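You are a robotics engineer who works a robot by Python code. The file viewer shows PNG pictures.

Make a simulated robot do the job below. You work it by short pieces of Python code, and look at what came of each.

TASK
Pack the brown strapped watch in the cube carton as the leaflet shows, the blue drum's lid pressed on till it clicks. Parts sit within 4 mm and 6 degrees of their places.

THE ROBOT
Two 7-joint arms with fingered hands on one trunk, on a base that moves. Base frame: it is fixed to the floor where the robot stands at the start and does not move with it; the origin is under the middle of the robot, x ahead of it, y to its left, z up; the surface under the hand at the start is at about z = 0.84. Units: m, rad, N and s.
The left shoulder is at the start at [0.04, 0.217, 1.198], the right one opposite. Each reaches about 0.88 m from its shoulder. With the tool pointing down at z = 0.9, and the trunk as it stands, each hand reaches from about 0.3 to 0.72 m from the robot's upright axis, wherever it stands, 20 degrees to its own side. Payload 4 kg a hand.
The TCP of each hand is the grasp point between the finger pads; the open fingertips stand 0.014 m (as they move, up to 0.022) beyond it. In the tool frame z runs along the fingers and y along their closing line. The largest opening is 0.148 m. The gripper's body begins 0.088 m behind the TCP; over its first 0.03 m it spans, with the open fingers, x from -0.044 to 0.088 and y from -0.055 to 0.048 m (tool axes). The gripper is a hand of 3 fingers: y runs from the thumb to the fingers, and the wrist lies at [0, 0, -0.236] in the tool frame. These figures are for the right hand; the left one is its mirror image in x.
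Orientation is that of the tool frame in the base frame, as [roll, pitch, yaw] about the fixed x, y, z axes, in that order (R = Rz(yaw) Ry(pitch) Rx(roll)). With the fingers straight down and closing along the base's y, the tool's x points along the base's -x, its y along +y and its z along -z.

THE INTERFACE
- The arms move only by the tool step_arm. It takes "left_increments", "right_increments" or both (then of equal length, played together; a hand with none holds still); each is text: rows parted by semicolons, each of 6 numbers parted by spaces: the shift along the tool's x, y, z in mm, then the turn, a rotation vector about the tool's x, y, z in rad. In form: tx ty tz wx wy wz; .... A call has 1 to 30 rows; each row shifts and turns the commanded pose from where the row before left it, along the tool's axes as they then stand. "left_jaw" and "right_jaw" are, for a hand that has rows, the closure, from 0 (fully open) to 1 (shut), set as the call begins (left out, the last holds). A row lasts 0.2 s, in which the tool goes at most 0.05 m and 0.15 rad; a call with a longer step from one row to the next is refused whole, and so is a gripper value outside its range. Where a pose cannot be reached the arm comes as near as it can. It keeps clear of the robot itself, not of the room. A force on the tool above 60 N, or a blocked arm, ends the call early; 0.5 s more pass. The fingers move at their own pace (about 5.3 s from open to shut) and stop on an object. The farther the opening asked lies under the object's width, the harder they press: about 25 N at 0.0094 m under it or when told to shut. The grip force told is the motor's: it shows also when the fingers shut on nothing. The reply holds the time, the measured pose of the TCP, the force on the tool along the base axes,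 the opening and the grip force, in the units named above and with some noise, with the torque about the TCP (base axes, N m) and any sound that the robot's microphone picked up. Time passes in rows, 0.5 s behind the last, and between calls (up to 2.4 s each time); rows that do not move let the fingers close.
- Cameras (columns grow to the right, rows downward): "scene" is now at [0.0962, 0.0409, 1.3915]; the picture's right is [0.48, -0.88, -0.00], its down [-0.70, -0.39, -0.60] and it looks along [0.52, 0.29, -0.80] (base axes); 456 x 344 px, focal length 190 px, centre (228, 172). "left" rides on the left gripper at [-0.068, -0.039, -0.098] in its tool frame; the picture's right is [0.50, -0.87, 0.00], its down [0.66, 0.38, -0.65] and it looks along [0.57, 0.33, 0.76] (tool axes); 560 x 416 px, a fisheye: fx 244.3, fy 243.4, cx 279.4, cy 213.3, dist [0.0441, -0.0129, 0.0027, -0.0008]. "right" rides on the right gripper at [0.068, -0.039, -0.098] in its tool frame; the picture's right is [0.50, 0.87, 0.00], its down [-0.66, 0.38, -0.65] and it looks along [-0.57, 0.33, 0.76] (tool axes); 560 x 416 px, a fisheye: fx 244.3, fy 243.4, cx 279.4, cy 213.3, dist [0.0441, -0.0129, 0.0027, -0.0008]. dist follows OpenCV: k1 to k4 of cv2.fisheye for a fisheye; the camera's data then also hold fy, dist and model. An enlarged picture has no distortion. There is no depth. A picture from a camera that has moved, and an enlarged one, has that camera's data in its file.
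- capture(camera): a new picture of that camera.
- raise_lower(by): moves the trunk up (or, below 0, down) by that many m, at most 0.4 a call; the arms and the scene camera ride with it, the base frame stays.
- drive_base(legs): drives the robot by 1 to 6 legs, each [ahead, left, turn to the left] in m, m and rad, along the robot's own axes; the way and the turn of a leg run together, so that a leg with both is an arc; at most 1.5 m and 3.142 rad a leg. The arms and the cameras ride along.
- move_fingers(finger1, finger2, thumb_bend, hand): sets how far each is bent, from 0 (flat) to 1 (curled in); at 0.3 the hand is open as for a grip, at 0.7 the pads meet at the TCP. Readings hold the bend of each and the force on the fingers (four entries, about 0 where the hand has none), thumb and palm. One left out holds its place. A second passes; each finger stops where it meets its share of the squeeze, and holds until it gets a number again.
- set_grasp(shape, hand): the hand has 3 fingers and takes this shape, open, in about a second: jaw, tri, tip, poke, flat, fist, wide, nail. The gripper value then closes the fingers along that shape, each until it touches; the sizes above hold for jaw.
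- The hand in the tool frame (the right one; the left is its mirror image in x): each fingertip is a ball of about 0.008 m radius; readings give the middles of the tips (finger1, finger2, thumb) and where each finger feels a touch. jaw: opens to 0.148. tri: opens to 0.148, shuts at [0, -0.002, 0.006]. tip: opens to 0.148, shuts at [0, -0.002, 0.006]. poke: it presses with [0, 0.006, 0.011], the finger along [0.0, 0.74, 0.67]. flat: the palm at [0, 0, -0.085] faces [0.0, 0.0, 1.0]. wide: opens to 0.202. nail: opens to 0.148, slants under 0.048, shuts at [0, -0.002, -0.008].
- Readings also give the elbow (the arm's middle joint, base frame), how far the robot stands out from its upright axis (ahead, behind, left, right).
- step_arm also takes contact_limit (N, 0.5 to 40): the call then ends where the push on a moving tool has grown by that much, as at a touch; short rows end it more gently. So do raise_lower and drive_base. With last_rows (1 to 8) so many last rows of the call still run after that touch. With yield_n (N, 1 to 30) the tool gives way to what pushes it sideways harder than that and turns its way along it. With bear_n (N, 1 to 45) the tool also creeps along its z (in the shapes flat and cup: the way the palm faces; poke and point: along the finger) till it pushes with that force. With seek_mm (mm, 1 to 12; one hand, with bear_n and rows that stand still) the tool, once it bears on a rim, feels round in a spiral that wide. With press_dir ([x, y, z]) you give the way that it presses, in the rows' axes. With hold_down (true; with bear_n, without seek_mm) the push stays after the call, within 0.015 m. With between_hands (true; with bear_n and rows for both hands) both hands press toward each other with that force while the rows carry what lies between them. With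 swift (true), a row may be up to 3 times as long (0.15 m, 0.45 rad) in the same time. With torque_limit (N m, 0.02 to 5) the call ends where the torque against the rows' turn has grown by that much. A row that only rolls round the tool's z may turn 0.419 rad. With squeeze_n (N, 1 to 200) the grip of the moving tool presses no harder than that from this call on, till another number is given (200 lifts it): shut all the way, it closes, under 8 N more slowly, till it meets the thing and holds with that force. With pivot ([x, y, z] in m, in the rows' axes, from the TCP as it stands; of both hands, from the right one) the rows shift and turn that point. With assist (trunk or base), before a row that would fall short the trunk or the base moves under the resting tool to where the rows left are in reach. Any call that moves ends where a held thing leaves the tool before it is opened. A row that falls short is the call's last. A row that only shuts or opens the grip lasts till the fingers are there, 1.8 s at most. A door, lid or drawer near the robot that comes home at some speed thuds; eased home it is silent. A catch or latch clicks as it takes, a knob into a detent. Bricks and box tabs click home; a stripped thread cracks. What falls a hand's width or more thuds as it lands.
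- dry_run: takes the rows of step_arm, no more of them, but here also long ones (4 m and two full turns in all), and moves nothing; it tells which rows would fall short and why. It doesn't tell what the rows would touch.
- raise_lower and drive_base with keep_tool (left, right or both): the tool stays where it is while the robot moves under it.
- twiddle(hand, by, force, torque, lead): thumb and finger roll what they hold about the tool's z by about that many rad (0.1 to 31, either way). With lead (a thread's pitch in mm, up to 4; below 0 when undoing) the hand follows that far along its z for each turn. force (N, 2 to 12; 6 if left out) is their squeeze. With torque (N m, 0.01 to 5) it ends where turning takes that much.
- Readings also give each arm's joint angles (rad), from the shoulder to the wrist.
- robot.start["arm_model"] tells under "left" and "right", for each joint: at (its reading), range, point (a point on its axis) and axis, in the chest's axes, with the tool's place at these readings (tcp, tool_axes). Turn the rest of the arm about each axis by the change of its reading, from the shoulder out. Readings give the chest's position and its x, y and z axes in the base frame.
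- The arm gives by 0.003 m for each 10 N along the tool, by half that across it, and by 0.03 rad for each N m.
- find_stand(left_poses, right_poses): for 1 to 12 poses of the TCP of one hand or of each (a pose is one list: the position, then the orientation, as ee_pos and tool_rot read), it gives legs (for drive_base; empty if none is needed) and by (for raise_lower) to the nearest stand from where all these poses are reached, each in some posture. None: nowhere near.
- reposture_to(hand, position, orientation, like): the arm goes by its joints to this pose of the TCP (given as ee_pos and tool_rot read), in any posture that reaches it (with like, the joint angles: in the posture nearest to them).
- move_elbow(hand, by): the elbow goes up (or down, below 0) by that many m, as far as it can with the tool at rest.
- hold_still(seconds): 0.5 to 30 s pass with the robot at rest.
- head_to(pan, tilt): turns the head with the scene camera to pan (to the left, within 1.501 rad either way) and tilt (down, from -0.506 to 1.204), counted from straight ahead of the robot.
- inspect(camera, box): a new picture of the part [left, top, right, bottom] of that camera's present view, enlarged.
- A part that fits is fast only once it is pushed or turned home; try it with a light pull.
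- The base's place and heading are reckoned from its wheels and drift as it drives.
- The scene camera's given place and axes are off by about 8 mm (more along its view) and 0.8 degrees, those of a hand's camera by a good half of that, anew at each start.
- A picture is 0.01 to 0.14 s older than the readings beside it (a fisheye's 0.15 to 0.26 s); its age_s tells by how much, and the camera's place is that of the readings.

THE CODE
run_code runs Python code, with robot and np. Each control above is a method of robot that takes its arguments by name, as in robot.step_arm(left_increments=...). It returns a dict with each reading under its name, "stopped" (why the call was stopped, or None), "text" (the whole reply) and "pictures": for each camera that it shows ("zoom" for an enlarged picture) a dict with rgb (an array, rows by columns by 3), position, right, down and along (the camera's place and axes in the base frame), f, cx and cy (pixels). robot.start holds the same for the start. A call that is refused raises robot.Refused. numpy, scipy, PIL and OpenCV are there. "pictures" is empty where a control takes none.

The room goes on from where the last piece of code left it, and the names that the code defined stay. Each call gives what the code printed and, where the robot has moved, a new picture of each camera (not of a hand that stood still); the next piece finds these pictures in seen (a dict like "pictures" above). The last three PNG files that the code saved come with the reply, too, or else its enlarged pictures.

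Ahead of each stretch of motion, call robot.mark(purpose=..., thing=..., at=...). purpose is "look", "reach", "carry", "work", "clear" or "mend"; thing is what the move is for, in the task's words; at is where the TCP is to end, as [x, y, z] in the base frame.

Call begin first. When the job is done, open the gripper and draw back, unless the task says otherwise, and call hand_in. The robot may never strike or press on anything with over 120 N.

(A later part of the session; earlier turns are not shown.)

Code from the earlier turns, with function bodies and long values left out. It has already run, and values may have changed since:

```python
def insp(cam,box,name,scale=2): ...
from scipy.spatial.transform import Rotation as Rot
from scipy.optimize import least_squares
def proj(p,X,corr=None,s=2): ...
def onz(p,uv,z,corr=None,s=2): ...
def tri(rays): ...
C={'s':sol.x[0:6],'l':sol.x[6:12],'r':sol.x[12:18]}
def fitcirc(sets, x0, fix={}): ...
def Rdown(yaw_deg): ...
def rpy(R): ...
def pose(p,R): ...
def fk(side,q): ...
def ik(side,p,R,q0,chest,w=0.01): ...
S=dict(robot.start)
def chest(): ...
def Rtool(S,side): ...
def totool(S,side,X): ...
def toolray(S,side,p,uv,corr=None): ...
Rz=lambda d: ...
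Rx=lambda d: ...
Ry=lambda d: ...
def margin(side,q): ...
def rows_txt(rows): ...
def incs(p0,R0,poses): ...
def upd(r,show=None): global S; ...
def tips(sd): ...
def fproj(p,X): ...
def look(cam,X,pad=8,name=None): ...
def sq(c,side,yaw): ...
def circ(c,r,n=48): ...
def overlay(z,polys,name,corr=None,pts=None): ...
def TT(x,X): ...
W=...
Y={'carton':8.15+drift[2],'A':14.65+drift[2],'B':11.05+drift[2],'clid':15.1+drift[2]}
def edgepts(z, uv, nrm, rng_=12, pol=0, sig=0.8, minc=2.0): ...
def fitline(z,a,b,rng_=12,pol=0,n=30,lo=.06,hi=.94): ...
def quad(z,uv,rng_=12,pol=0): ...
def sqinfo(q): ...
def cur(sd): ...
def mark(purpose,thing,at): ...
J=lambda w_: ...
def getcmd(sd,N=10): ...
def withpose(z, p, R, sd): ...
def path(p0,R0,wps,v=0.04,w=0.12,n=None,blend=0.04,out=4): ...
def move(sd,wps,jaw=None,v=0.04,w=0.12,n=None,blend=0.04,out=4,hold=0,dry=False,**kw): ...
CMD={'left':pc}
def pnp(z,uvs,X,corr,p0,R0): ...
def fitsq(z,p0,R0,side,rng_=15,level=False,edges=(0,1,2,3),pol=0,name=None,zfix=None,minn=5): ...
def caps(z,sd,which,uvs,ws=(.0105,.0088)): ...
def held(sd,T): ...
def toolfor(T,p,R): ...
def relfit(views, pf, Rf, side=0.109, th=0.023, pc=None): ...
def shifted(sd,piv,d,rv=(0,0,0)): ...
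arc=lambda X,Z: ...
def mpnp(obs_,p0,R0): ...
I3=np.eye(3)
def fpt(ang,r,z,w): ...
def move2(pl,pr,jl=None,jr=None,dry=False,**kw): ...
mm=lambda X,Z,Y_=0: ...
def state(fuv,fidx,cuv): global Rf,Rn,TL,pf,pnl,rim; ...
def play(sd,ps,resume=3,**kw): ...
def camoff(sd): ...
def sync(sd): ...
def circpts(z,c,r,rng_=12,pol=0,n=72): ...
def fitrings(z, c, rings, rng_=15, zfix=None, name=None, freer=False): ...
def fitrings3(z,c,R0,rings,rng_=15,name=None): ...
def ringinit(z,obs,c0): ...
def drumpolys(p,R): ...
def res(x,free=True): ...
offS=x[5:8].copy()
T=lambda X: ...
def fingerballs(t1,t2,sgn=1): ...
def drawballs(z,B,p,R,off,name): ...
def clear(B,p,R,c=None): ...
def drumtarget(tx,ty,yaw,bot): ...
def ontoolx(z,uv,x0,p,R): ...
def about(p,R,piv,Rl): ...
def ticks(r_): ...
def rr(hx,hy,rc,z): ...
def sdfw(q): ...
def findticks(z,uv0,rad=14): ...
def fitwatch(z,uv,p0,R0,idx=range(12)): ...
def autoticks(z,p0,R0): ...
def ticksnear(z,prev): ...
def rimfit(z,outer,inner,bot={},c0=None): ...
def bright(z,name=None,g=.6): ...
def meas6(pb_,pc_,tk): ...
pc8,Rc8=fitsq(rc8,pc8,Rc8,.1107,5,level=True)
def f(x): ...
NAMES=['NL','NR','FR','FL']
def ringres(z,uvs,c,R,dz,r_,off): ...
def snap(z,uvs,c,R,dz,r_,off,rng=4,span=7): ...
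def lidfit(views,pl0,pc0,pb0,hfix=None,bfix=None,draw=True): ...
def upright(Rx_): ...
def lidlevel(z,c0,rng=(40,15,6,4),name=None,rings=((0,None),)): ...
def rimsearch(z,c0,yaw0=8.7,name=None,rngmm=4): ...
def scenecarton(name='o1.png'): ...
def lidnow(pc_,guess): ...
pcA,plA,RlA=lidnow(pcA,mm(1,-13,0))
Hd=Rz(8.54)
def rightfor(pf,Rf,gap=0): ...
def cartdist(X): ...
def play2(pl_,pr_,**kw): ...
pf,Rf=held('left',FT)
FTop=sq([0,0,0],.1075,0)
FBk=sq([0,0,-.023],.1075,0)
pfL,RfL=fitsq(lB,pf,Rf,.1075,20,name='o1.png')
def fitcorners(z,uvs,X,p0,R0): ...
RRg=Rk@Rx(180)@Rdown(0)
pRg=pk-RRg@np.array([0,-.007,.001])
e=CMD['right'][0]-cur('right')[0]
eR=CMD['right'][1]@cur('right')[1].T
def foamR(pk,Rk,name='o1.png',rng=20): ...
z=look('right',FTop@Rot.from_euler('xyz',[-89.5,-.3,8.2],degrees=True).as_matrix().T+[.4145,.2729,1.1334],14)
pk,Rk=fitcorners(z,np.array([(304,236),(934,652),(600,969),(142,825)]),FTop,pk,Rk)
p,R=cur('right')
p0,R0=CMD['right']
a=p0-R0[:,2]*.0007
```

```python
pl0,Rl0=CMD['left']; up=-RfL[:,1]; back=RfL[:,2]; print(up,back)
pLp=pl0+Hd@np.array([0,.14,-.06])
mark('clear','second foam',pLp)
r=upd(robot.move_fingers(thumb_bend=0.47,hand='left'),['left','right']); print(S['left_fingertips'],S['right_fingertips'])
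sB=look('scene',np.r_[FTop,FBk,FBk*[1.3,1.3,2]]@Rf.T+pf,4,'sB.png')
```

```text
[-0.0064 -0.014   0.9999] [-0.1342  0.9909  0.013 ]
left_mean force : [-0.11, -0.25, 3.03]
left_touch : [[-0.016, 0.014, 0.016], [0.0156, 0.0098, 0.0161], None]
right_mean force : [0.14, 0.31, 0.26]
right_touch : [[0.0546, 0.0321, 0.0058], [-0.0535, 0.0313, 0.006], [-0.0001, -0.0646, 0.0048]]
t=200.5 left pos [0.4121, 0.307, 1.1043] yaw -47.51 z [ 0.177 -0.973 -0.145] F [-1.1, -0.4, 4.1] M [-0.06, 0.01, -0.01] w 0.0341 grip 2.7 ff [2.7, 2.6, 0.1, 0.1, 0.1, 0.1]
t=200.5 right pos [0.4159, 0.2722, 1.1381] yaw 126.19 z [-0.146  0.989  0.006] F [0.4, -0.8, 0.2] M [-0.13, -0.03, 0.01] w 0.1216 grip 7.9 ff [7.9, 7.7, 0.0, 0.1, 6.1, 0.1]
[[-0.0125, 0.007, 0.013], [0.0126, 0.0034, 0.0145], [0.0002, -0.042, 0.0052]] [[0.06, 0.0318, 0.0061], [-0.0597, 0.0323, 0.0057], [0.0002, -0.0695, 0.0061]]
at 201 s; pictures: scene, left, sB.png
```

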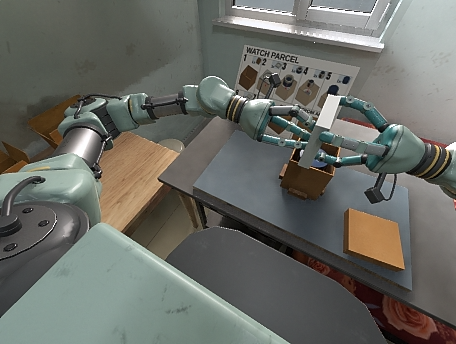

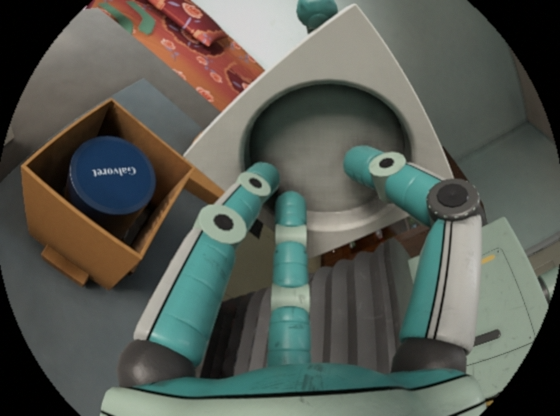

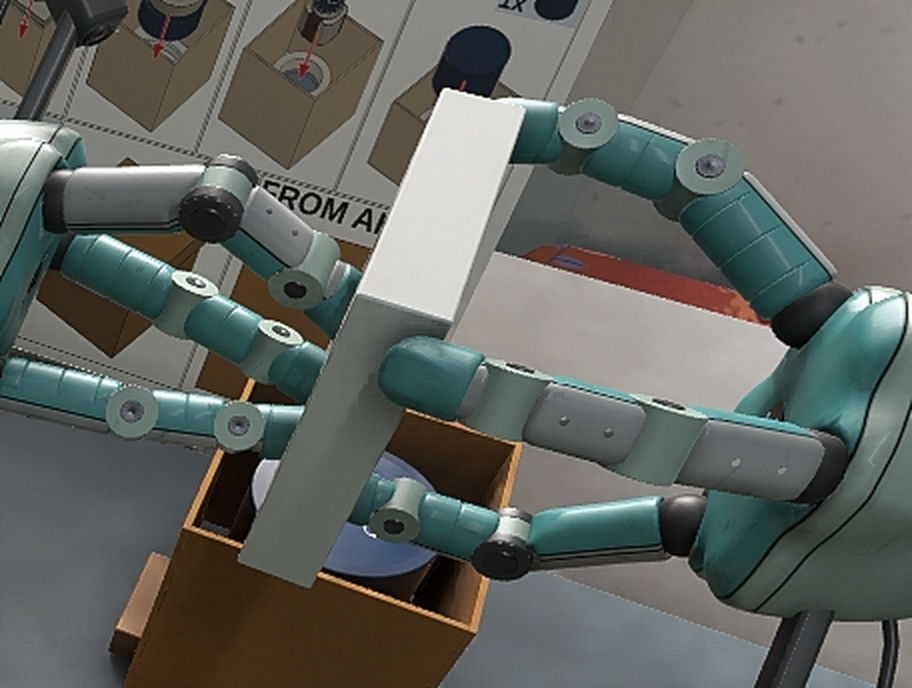

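```python
GT=(np.array([0,-.008,.0003]),Rz(180)@I3)   # flat face in right tool; z = toward the recess side
p,R=cur('right'); GT=(GT[0],R.T@Rk)
Rdn=Rc8@Rx(180); 
pRp,RRp=toolfor(GT,pcA+[0,0,.023+.008],Rdn); print(pRp,RRp)
a=pl0+up*.010
pl_=path(pl0,Rl0,[(a,Rl0)],n=2,blend=0,out=0)+[(a+back*.006+up*.001,Rl0),(a+back*.02,Rl0)]+path(a+back*.02,Rl0,[(a+back*.06,Rl0),(pLp,Rl0)],.025,.1,None,.02,4)
p0,R0=CMD['right']
mid=toolfor(GT,pcA+[-.01,0,.085],Rc8@Rx(-170))
pr_=[(p0,R0)]*4+path(p0,R0,[mid,(pRp,RRp)],.025,.12,None,.02,4)
FC=np.r_[sq([0,0,0],.1075,0),sq([0,0,.023],.1075,0)]
print(np.round([(FC@(R_@GT[1]).T+q+R_@GT[0])[:,2].min()-pcA[2] for q,R_ in pr_],3))
pl2=pl_+[pl_[-1]]*(len(pr_)-len(pl_))
print(np.round([((ql+Rl_@np.array([0,0,.023]))-(FC@(R_@GT[1]).T+q+R_@GT[0])).dot(Hd[:,1]).min() for (q,R_),(ql,Rl_) in zip(pr_,pl2)],3))
move2(pl_,pr_,dry=True)
```

```text
[0.5085 0.2849 1.0243] [[-0.9881 -0.1533 -0.0072]
 [-0.1534  0.988   0.0149]
 [ 0.0049  0.0158 -0.9999]]
[0.084 0.084 0.084 0.084 0.081 0.076 0.07  0.065 0.06  0.057 0.054 0.052 0.051 0.05  0.051 0.052 0.049 0.034 0.021 0.013 0.009 0.008]
[-0.011 -0.011 -0.005  0.009  0.015  0.029  0.044  0.057  0.07   0.083  0.092  0.097  0.099  0.1    0.099  0.1    0.101  0.103  0.104  0.105  0.106  0.106]
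22 every row is in reach
left fingertips at the last pose, as now bent (base frame): [[0.407, 0.434, 1.035], [0.383, 0.43, 1.034], [0.385, 0.432, 1.081]]
right fingertips at the last pose, as now bent (base frame): [[0.443, 0.308, 1.02], [0.562, 0.327, 1.019], [0.518, 0.217, 1.018]]
at 201 s; pictures: scene
```

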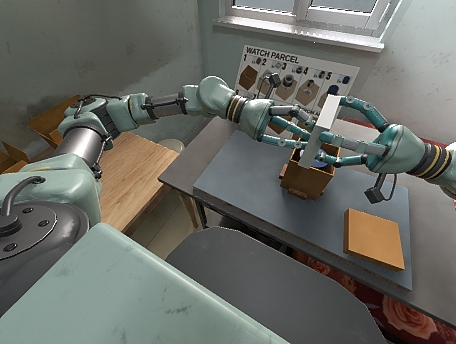

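```python
RESUME='left hand'; mark('carry','second foam',pRp-[0,0,.018])
pr_=[(p0,R0)]+pr_+[pr_[-1]]*2
r=play2(pl_,pr_); sync('left'); sync('right'); print(S['right_fingertips'])
def views3(extra=.035):
    X=np.r_[sq(pcA,.122,8.7),sq(pcA+[0,0,extra],.122,8.7),sq(pcA-[0,0,.01],.1165,8.7)]
    return look('right',X,6,'v1.png'),look('left',X,5,'v2.png'),look('scene',X+offS,2,'v3.png')
vr,vl,vs=views3()
```

```text
STOPPED: stopped in row 5 (left hand): the held thing left the tool; the commanded pose is now the measured one
right_touch : [[0.0555, 0.0342, 0.0062], [-0.0534, 0.0331, 0.0056], [0.0002, -0.0617, 0.006]]
left joints allow a turn about the tool's z of : [1.571, -5.934]
right joints allow a turn about the tool's z of : [2.793, -5.061]
stopped in row 5 (left hand) : the held thing left the tool; the commanded pose is now the measured one
t=201.8 left pos [0.4074, 0.3283, 1.1117] yaw -46.44 z [ 0.178 -0.973 -0.148] F [-1.0, 0.3, -0.9] M [0.02, 0.02, 0.03] w 0.0387 grip 0.0 ff [0.1, 0.0, 0.1, 0.0, 0.1, 0.1]
t=201.8 right pos [0.4146, 0.2712, 1.1395] yaw 132.66 z [-0.147  0.989  0.007] F [0.4, 0.5, 0.6] M [0.03, 0.02, -0.01] w 0.1219 grip 8.1 ff [8.0, 7.4, 0.1, 0.0, 3.5, 0.0]
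   rows 25 [ 0.0144 -0.1158  0.0707] [-0.0939 -0.0137  0.1152]
cmd left [0.4079 0.3274 1.112 ] fit 0.0014 meas-cmd [-0.0005  0.0009 -0.0003] [ 0.0003  0.0013 -0.0003]
cmd right [0.4155 0.2702 1.1407] fit 0.0009 meas-cmd [-0.0009  0.001  -0.0012] [-0.0005  0.0015  0.0003]
left_mean force : [0.17, 0.14, 0.15]
right_mean force : [0.06, -0.1, 0.12]
right_touch : [[0.0552, 0.0346, 0.0063], [-0.0536, 0.0338, 0.006], [-0.0006, -0.0618, 0.0054]]
left joints allow a turn about the tool's z of : [1.047, -5.76]
right joints allow a turn about the tool's z of : [0.873, -5.061]
t=207.1 left pos [0.3943, 0.4435, 1.0426] yaw -46.38 z [ 0.177 -0.974 -0.142] F [-0.4, 0.9, 0.1] M [-0.02, 0.02, 0.0] w 0.0387 grip 0.0 ff [0.0, 0.0, 0.1, 0.0, 0.0, 0.0]
t=207.1 right pos [0.5078, 0.2855, 1.0229] yaw 8.74 z [-0.004  0.016 -1.   ] F [-0.5, -0.1, -0.1] M [-0.01, -0.03, -0.01] w 0.1223 grip 7.7 ff [8.1, 7.4, 0.0, 0.0, 2.5, 0.0]
   rows 21 [ 0.0013 -0.0006  0.0016] [-0.0007  0.0006 -0.0014]
[[0.0596, 0.0339, 0.0067], [-0.0594, 0.0333, 0.0059], [-0.0005, -0.0677, 0.0075]]
at 207 s; pictures: scene, right, left, v1.png, v2.png, v3.png
```

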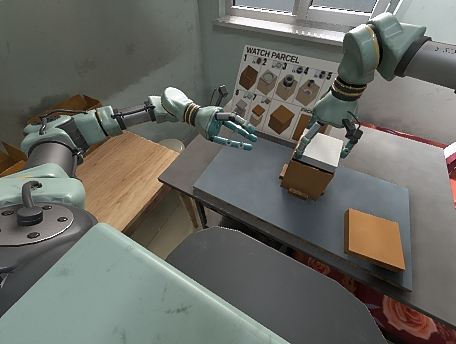

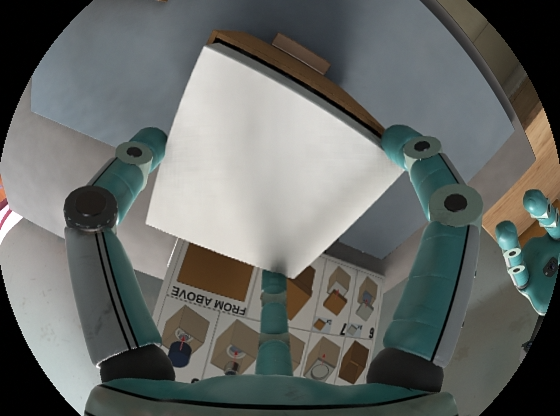

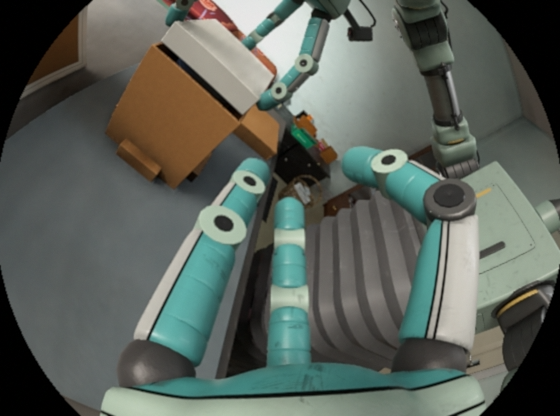

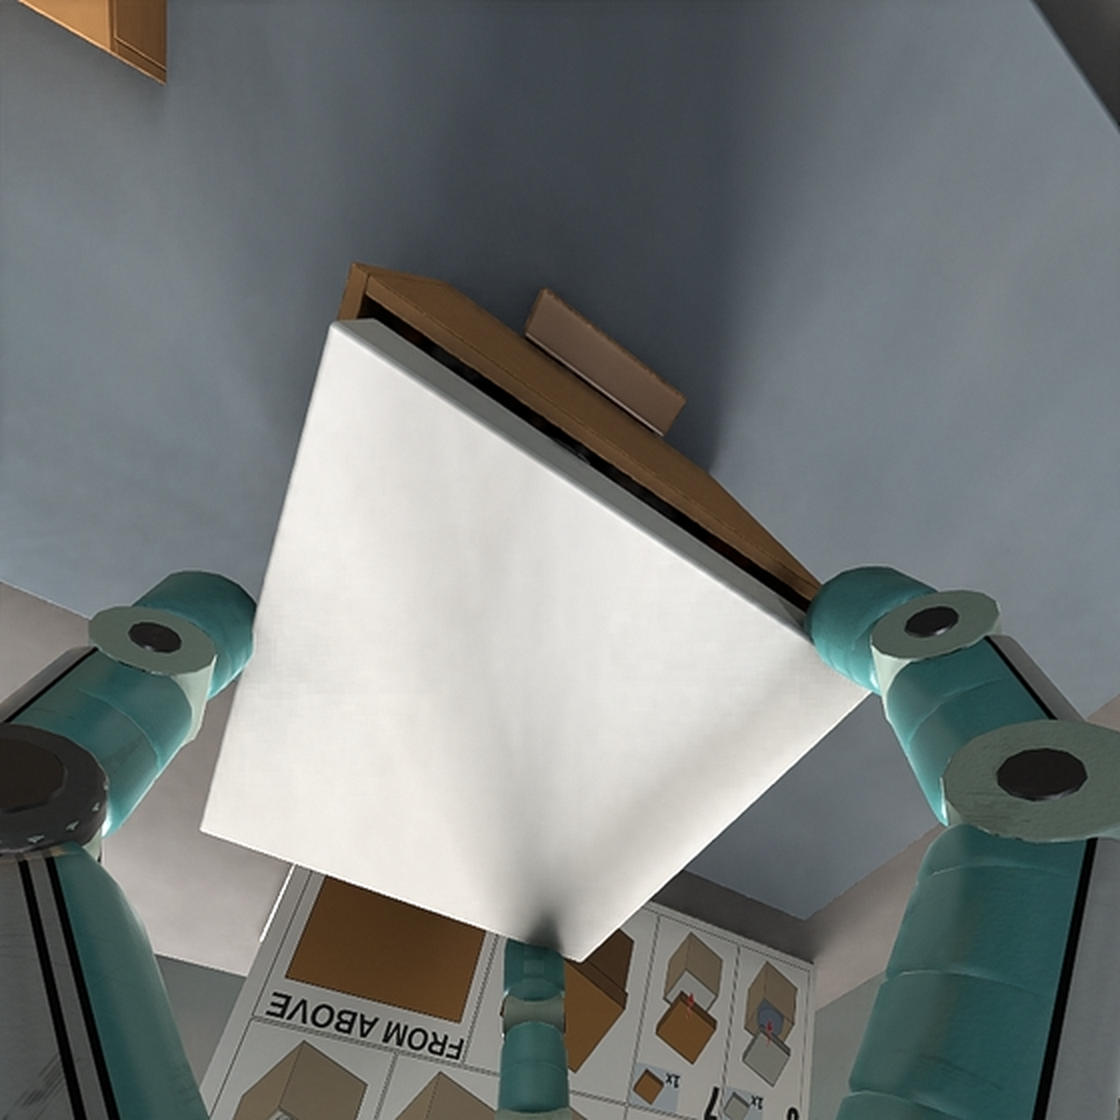

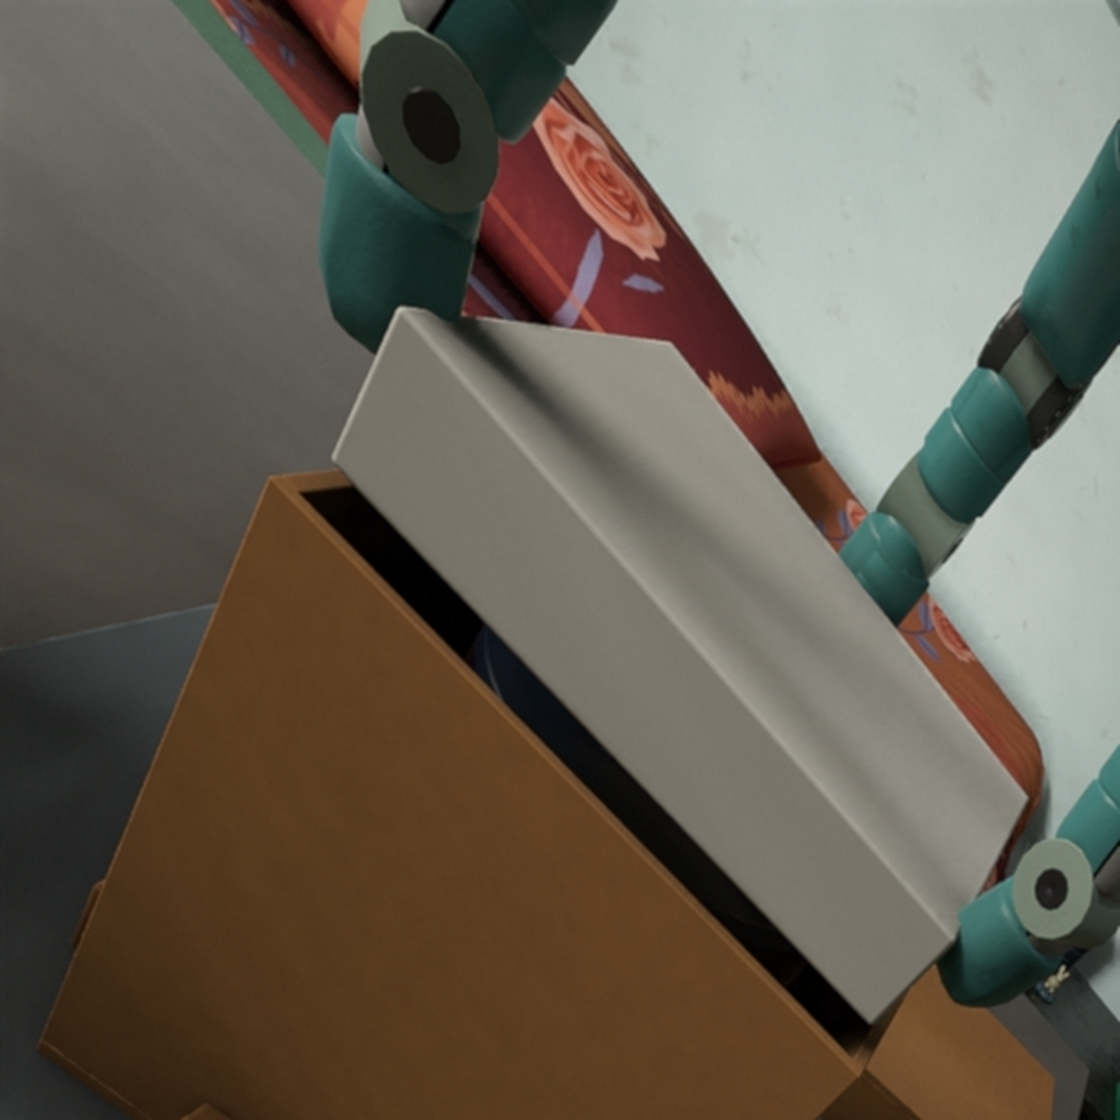

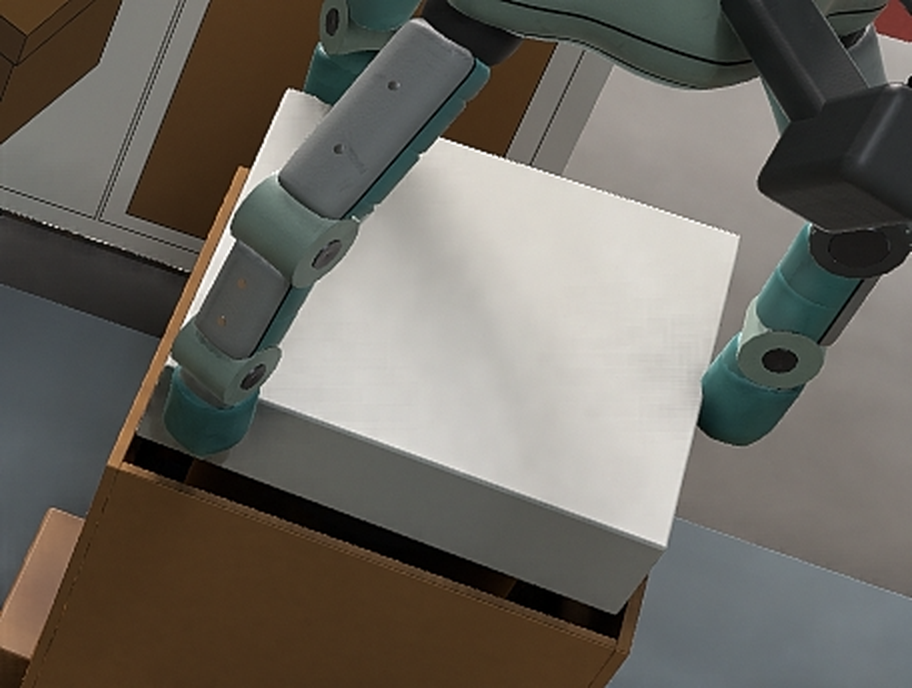

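```python
V=[(vr,dict(oNR=(353,262),iNR=(366,294),bNR=(444,280),tNR=(331,323),uNR=(376,317),tFR=(199,830),tFL=(580,963))),
(vl,dict(oFL=(270,476),iFL=(301,493),oNL=(862,1073),bFL=(38,1049),tFL=(400,305),uFL=(333,460),tFR=(670,342),tNR=(1029,797),tNL=(953,938),uNL=(871,1024))),
(vs,dict(oNL=(107,464),iNL=(123,462),oNR=(629,652),iNR=(617,638),oFL=(240,166),tFL=(288,88),tFR=(740,236),tNR=(666,548),uNR=(617,615),uNL=(136,433)))]
out=relfit(V,pcA+[0,0,.031],Rc8,.1075,.023); print(out)
```

```text
thing-carton [0.0002 0.0005 0.0291] sd [0.0001 0.0001 0.0002] rpy [1.59 0.41 8.47] size [0.1074 0.0232 0.1108] rms 0.72 max 2.4
(array([0.5053, 0.2734, 1.0201]), array([[ 0.9891, -0.1471,  0.0112],
       [ 0.1473,  0.9887, -0.0264],
       [-0.0072,  0.0278,  0.9996]]), array([ 0.5053,  0.2734,  1.0201,  0.0264,  0.0113, -0.0055,  0.1074,  0.0232,  0.1108,  0.    , -0.0058, -0.0008, -0.0022,  0.0017,  0.002 ,  0.0024, -0.0035,
        0.0035, -0.0061,  0.001 ,  0.0023, -0.0009,  0.0039, -0.0006,  0.0036,  0.0026,  0.0052]))
at 207 s; pictures: none, as the robot has not moved
```

```python
p0,R0=CMD['right']; pf_,Rf_,_=out; dc=pf_-np.array(W['carton'][:3]); Rcorr=Rz(Y['carton'])@Rf_.T
q=p0+R0@GT[0]; R1=Rcorr@R0
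def at(h): return (q-dc+[0,0,h]-R1@GT[0],R1)
ps=path(p0,R0,[at(.0265)],n=3,blend=0,out=0)+[at(h) for h in(.0252,.024,.0228,.0215,.0195,.0175,.016,.015)]
r=play('right',ps+[ps[-1]]*2,resume=0,contact_limit=2.5); sync('right')
vr,vl,vs=views3(.02)
```

```text
left_mean force : [0.14, -0.07, 0.03]
right_mean force : [-0.04, -0.22, 0.07]
right_touch : [[0.055, 0.034, 0.0057], [-0.054, 0.0335, 0.0064], [-0.0003, -0.0623, 0.005]]
right joints allow a turn about the tool's z of : [0.873, -5.061]
t=209.8 right pos [0.508, 0.2854, 1.0084] yaw 8.86 z [ 0.001 -0.011 -1.   ] F [-0.5, 0.0, -1.0] M [-0.02, 0.01, -0.04] w 0.1219 grip 8.3 ff [8.6, 8.1, 0.1, 0.0, 2.4, 0.1]
   meas-target [-0.0003  0.001  -0.0015]
at 210 s; pictures: scene, right, v1.png, v2.png, v3.png
```

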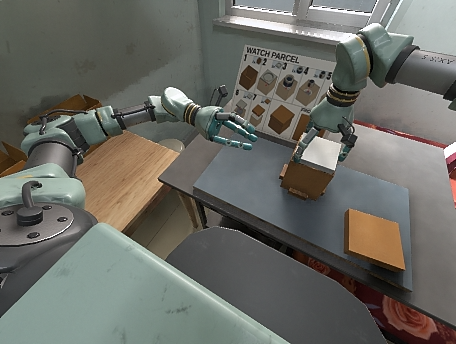

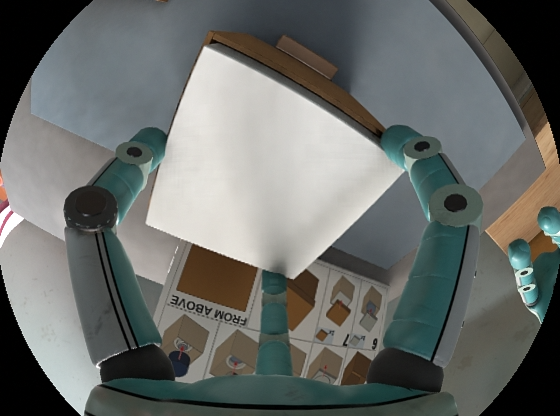

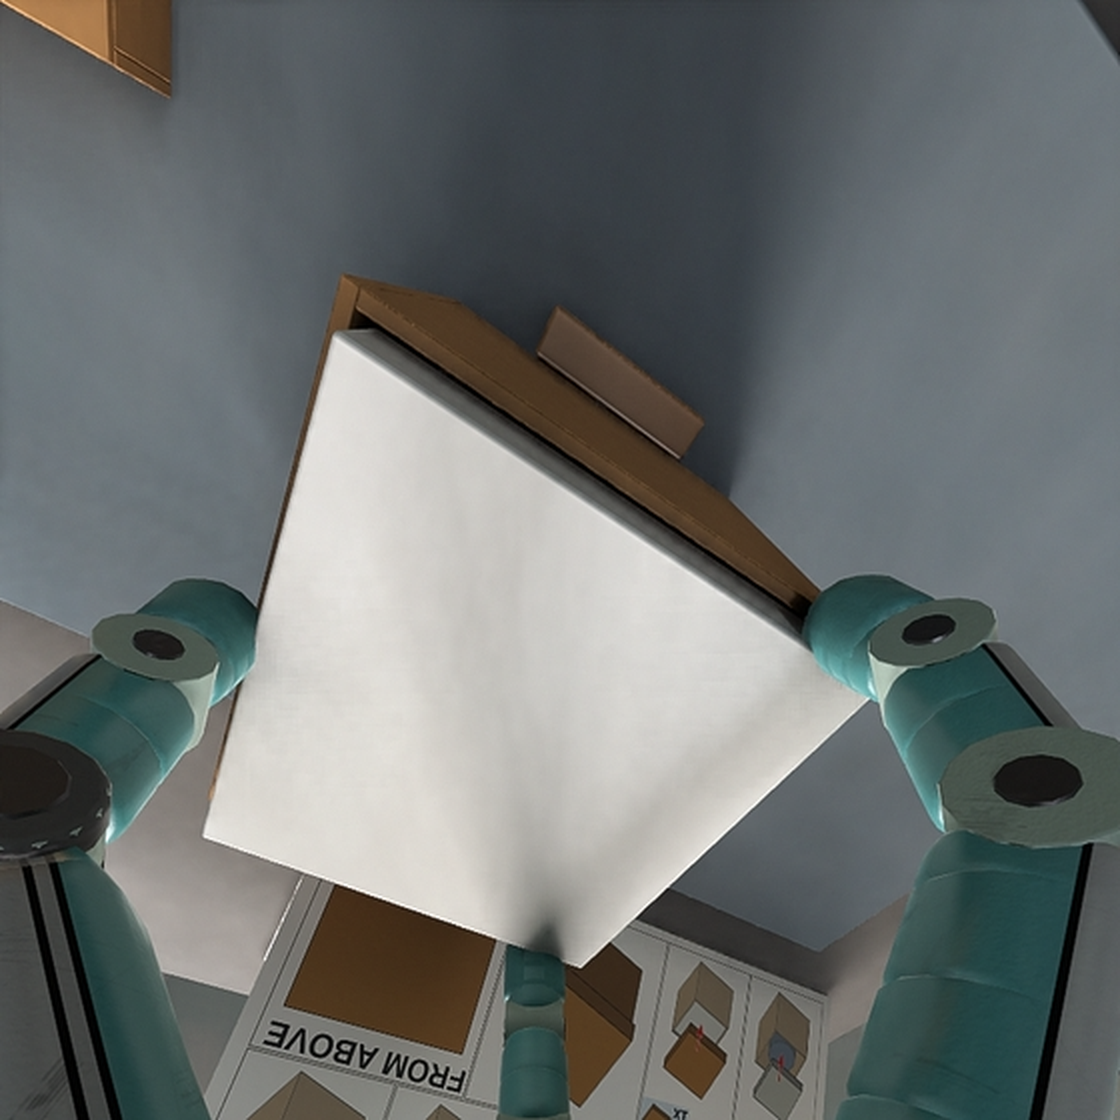

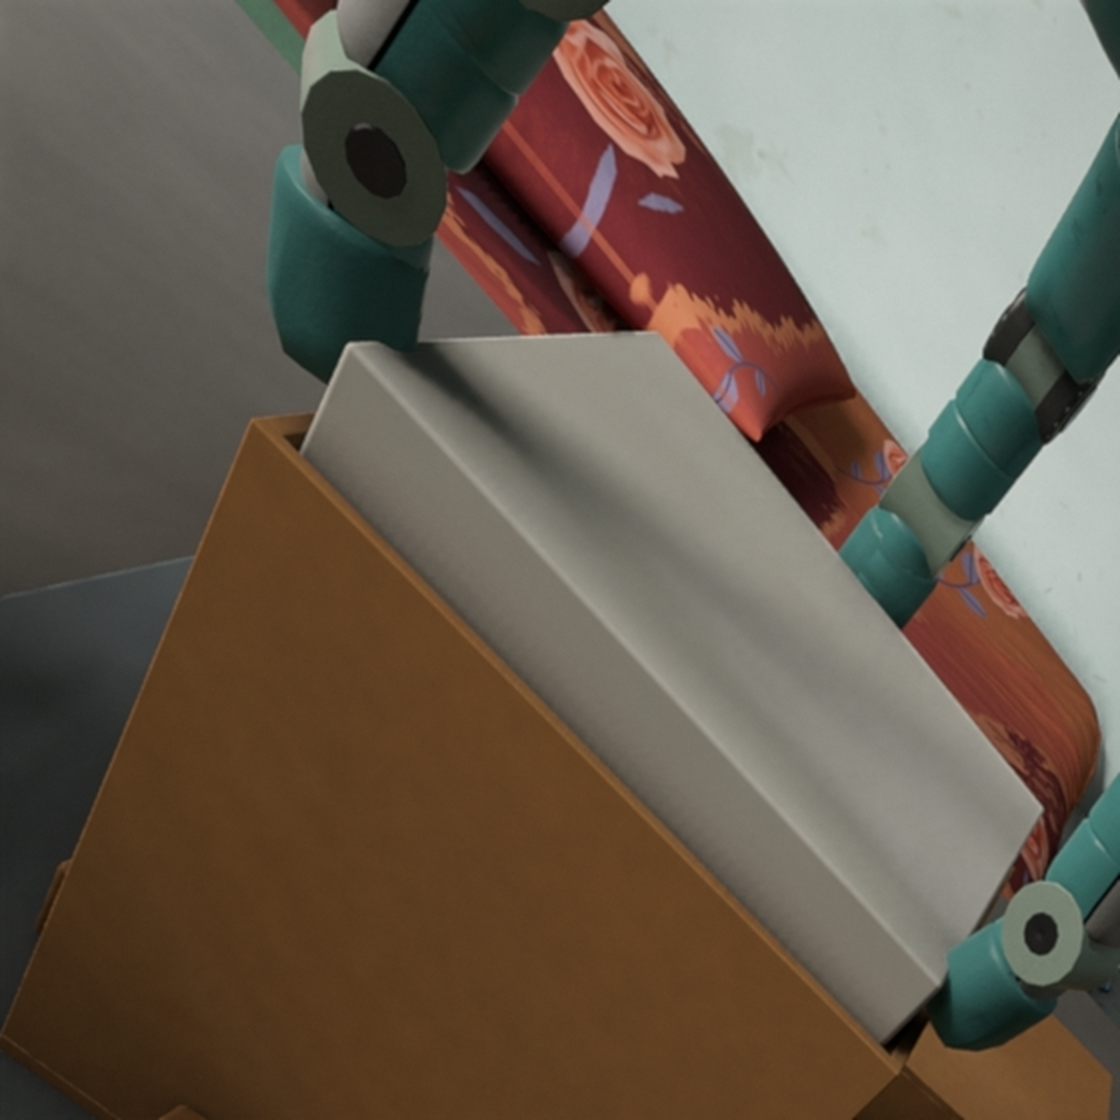

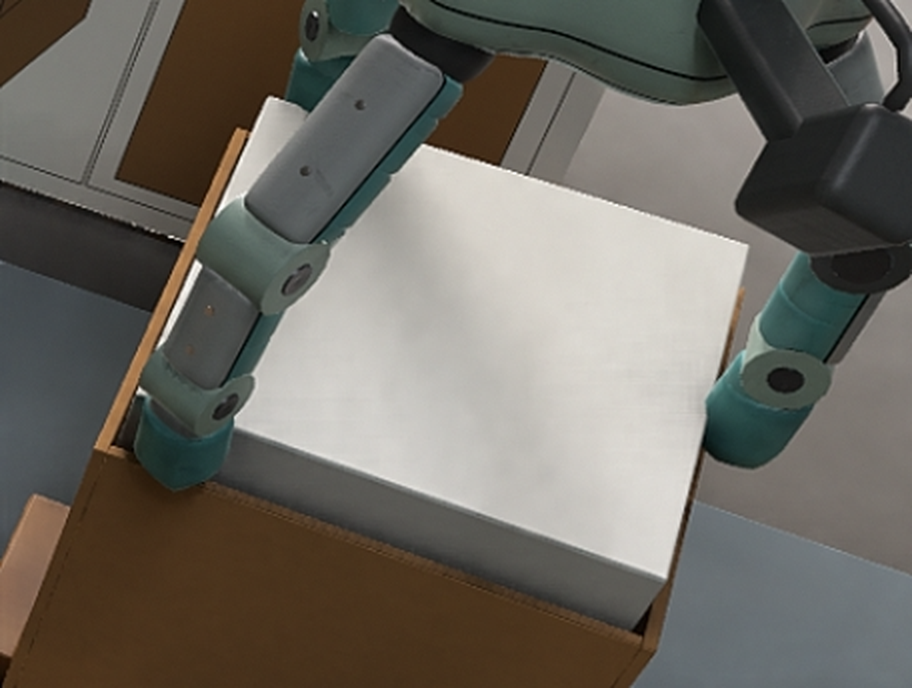

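```python
p0,R0=CMD['right']; mark('clear','second foam',p0)
r=play('right',[(p0-[0,0,.0012],R0)],resume=0)
r=play('right',[CMD['right']]*3,resume=0,right_jaw=0.); sync('right')
vr,vl,vs=views3(.02)
```

```text
right_touch : [[0.0554, 0.0345, 0.0061], [-0.0539, 0.0348, 0.0062], [-0.0003, -0.062, 0.0046]]
right joints allow a turn about the tool's z of : [0.873, -5.061]
t=210.3 right pos [0.5077, 0.2845, 1.0071] yaw 8.86 z [-0.001 -0.011 -1.   ] F [-0.4, 0.8, 0.0] M [-0.02, 0.02, 0.05] w 0.1219 grip 7.8 ff [8.6, 8.1, 0.0, 0.1, 2.4, 0.1]
   meas-target [-0.0006  0.0001 -0.0016]
left_mean force : [-0.11, 0.1, -0.04]
right_mean force : [0.04, -0.03, 0.0]
right joints allow a turn about the tool's z of : [0.873, -5.061]
t=212.0 right pos [0.5074, 0.2846, 1.0067] yaw 8.86 z [-0.001 -0.011 -1.   ] F [0.7, 0.6, 0.1] M [-0.02, -0.04, 0.03] w 0.147 grip 0.1 ff [0.0, 0.1, 0.0, 0.1, 0.1, 0.0]
   meas-target [-0.0009  0.0002 -0.002 ]
at 212 s; pictures: scene, right, v1.png, v2.png, v3.png
```

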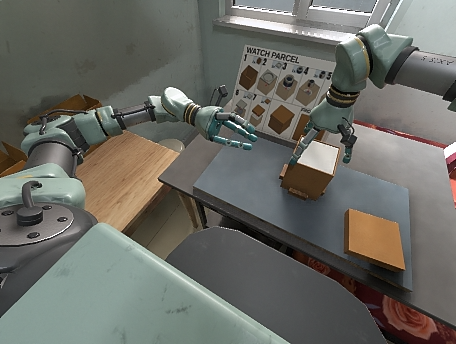

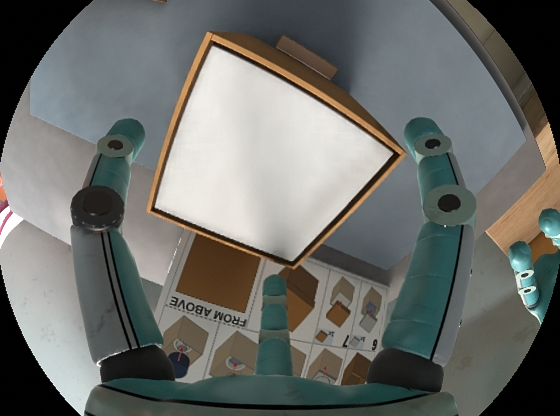

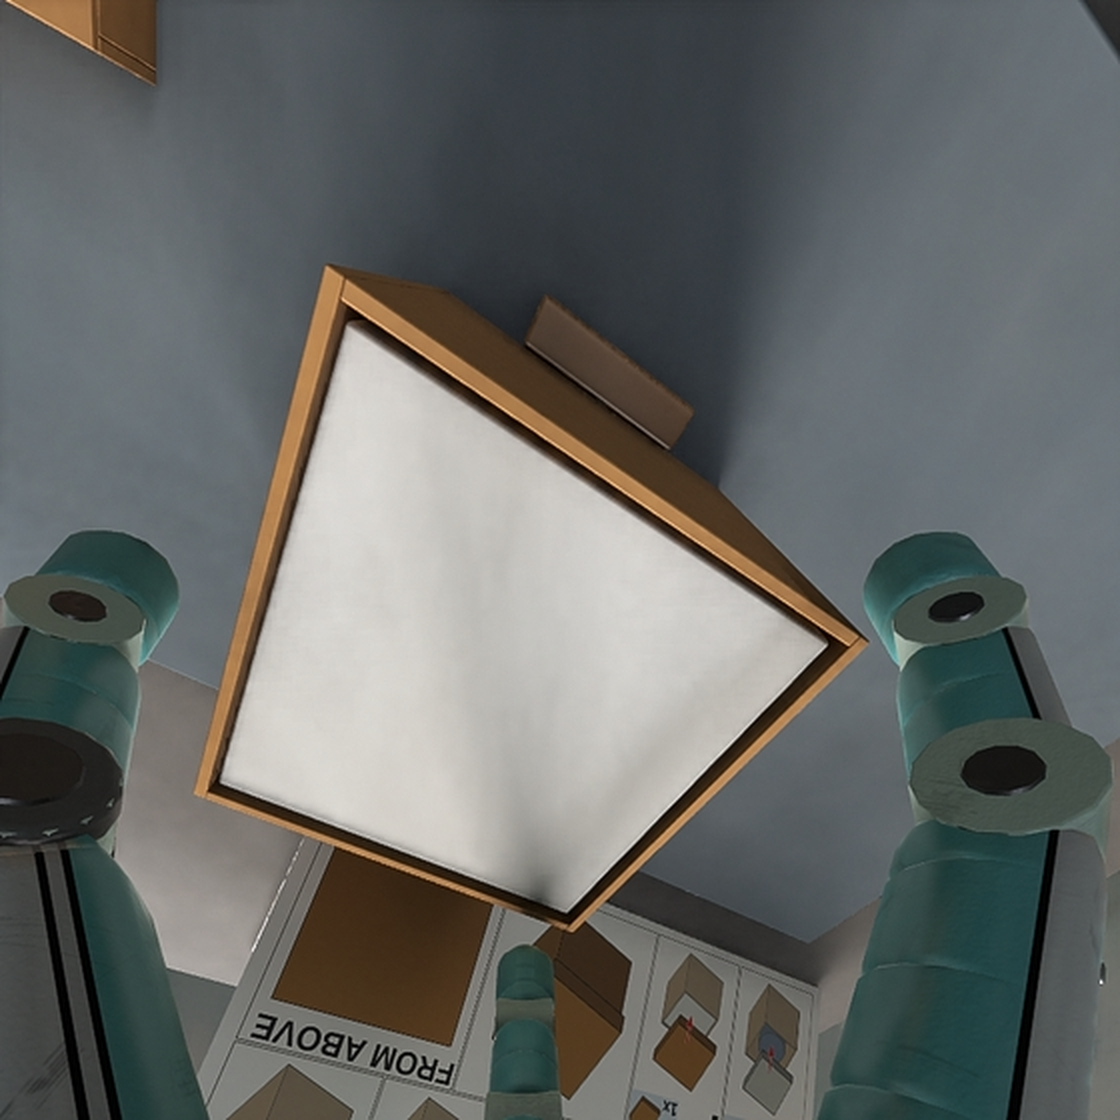

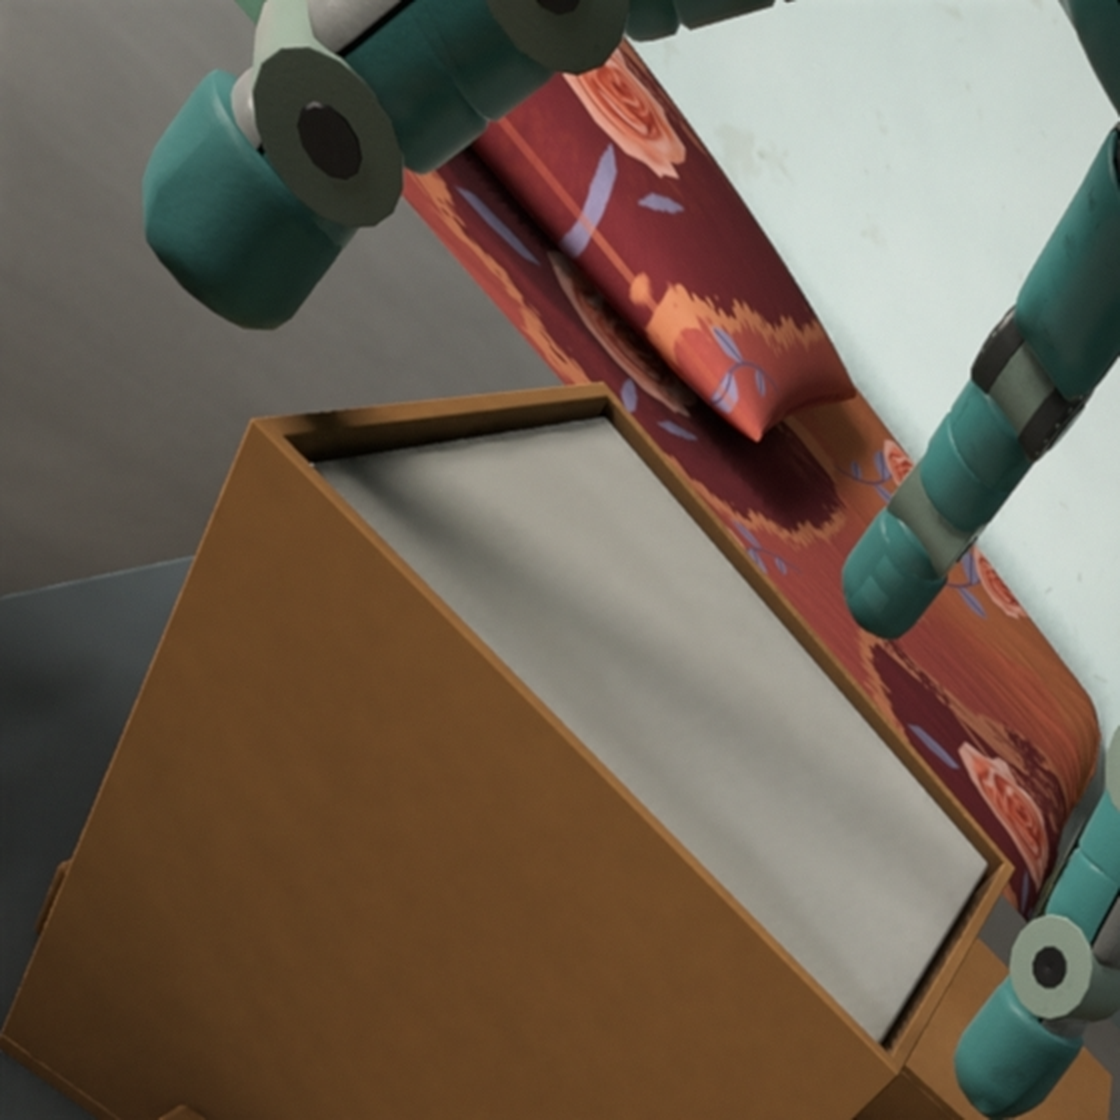

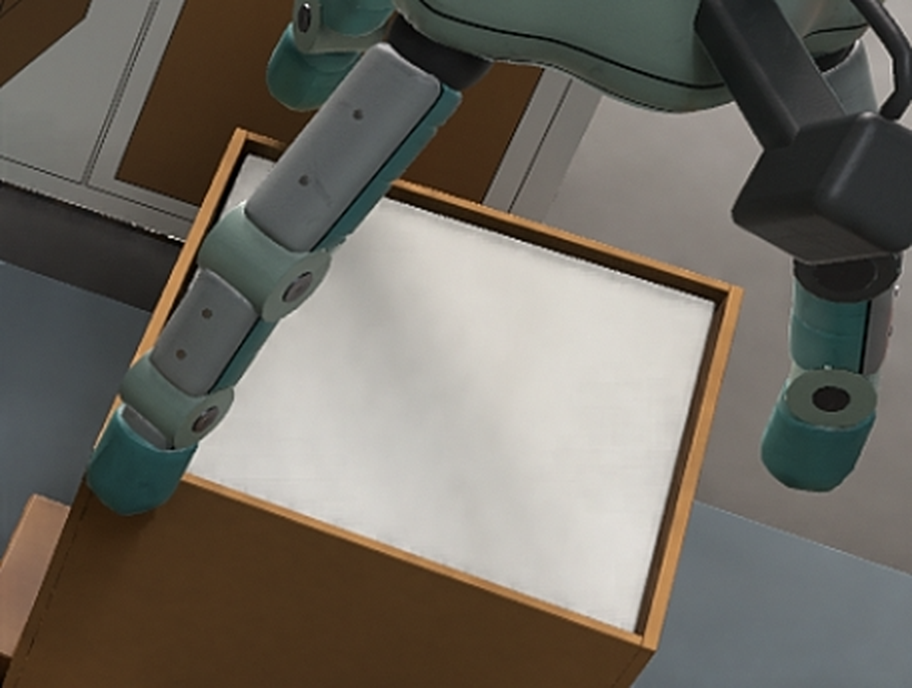

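```python
V=[(vr,dict(oNR=(326,263),iNR=(341,299),oFR=(193,794),oFL=(570,933),oNL=(869,641),tNR=(347,320),tFR=(220,781),tFL=(561,912),tNL=(829,646))),
(vl,dict(oFL=(251,418),iFL=(283,437),oFR=(604,382),oNR=(1014,868),oNL=(901,1070),tFR=(609,416),tNR=(988,868),tFL=(313,462))),
(vs,dict(oFR=(744,288),oNR=(656,650),oFL=(237,127),tFR=(716,303),tFL=(246,153)))]
out=relfit(V,np.array(W['carton'][:3])-[0,0,.003],Rc8,.1075,.023)
pcA,RcA=rimsearch(vr,pcA)
pK=np.array([.428,.046,.888]); RK=Rz(15.2)
sK=look('scene',np.r_[sq(pK,.13,15.2),sq(pK-[0,0,.03],.13,15.2)],3,'sK.png')
a=insp('right',[310,255,385,345],'a.png')
```

```text
thing-carton [-0.0002 -0.0007 -0.0022] sd [0.0001 0.0001 0.0002] rpy [ 0.58 -0.52  8.87] size [0.1065 0.023  0.1109] rms 1.18 max 3.8
rim [0.5096 0.2756 0.9937 8.5914] score 59.8
at 212 s; pictures: sK.png, a.png
```

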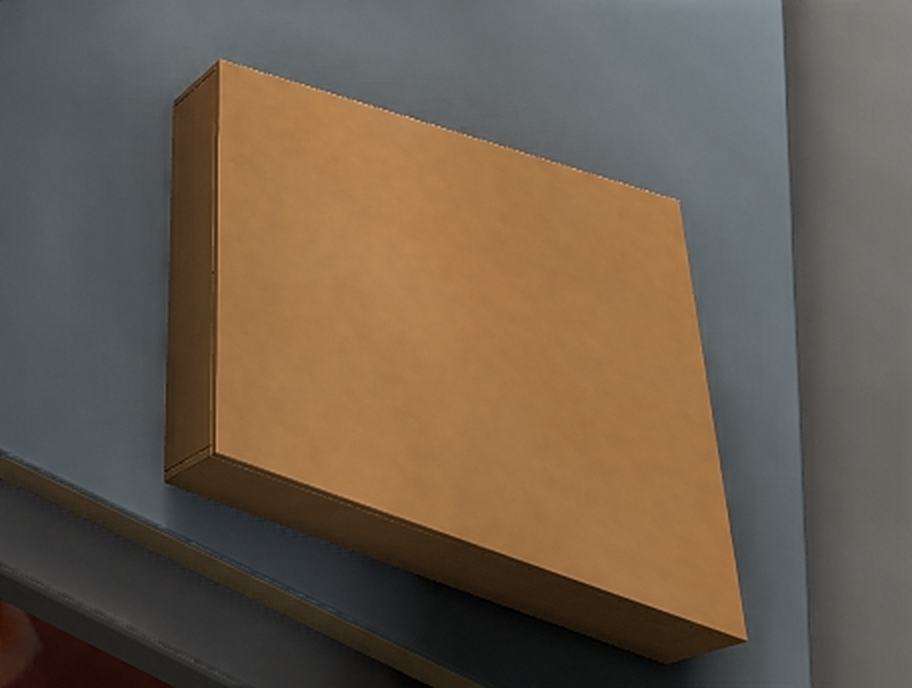

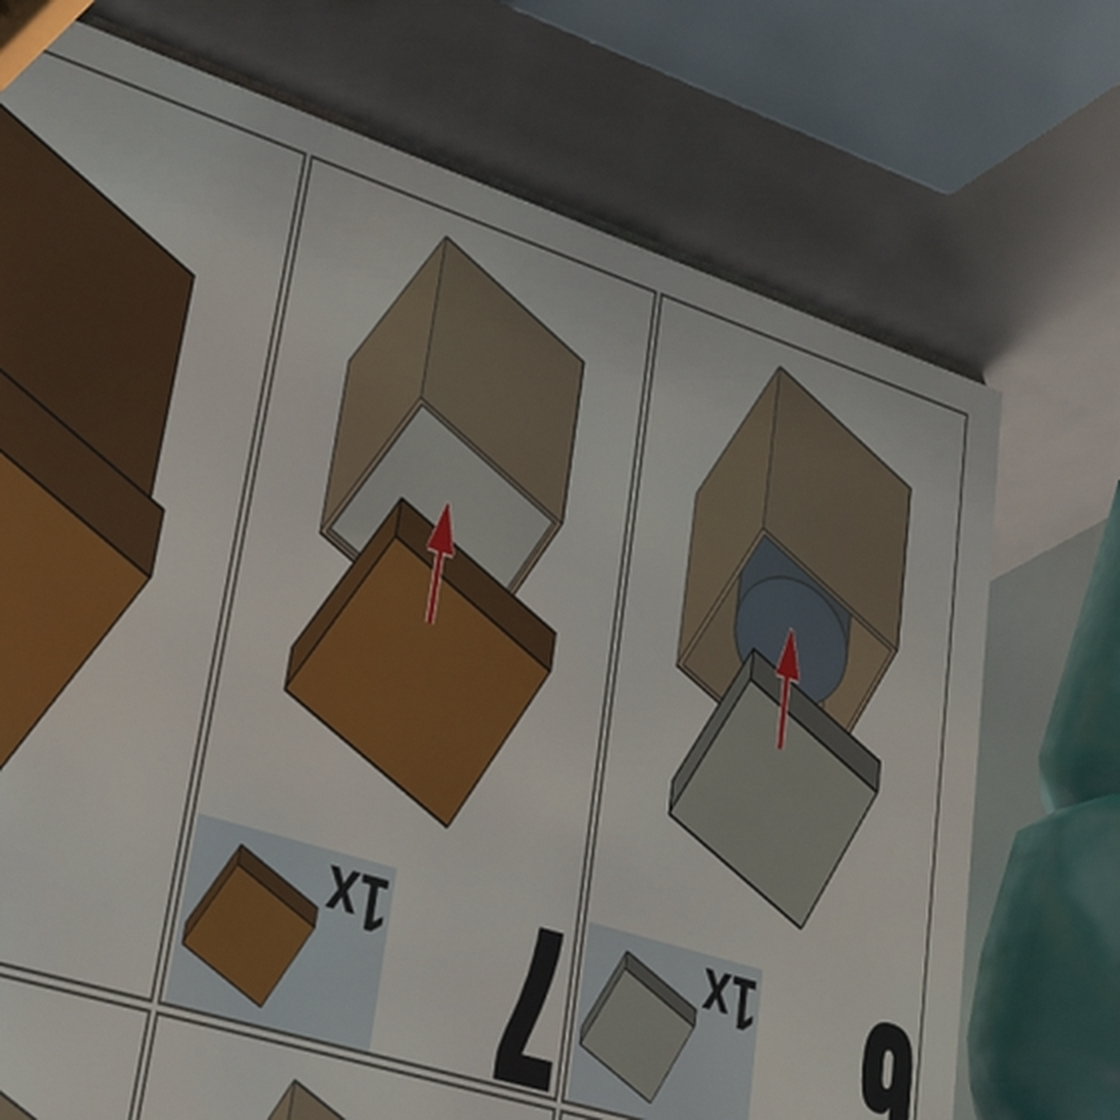

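```python
def boxfit(z,D,x0,fixz=None):
    def f(x):
        o=[]
        for k,u in D.items(): o+=list(proj(z,sq(x[:3]-[0,0,x[5]*(k[0]=='u')],x[4],x[3])[NAMES.index(k[1:])],C[z['cam']])-u)
        return np.r_[o,(x[4]-.125)*1e5 if fixz is None else (x[2]-fixz)*1e5,(x[5]-.03)*100]
    s=least_squares(f,x0,x_scale=[1e-3]*3+[1,1e-3,1e-3]); print(s.x,np.round(s.fun,1)); return s.x
xK=boxfit(sK,dict(tFL=(220,59),tFR=(680,201),tNR=(747,640),tNL=(216,454),uNL=(164,483),uNR=(668,663),uFL=(173,101)),np.r_[pK,15,.125,.03],fixz=.886)
pK=xK[:3]+[.004,.001,.003]; RK=Rz(xK[3])
RgK=Rdown(xK[3]); pgK=pK-RgK@np.array([0,-.008,-.004])
mark('reach','carton lid',pgK)
r=upd(robot.set_grasp(shape='wide',hand='right'),'right')
p0,R0=CMD['right']
wps=[(p0+[0,-.004,.022],R0),(np.r_[pgK[:2]*.8+p0[:2]*.2,1.02],RgK),(pgK+[0,0,.04],RgK)]
ps=path(p0,R0,wps,.04,.1,None,.025,4)
TP=np.array([[.08,.046,0],[-.08,.046,0],[0,-.092,0]])
print(np.round([cartdist(TP@R_.T+q) for q,R_ in ps],3))
```

```text
[ 0.4307  0.0468  0.886  15.5831  0.125   0.0292] [-0.5  0.  -0.5 -0.9  0.4  1.5  0.5  0.1  0.7 -0.2 -1.4 -0.1  0.9 -0.7 -0.  -0.1]
t=212.9 right pos [0.5074, 0.2846, 1.0067] yaw 8.86 z [-0.001 -0.011 -1.   ] F [-0.3, 0.5, -0.3] M [0.0, -0.03, 0.01] w 0.202 grip 0.0 ff [0.0, 0.0, 0.0, 0.1, 0.0, 0.1]
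[0.035 0.037 0.033 0.031 0.029 0.043 0.057 0.072 0.082 0.088 0.091 0.092]
at 213 s; pictures: scene, right
```

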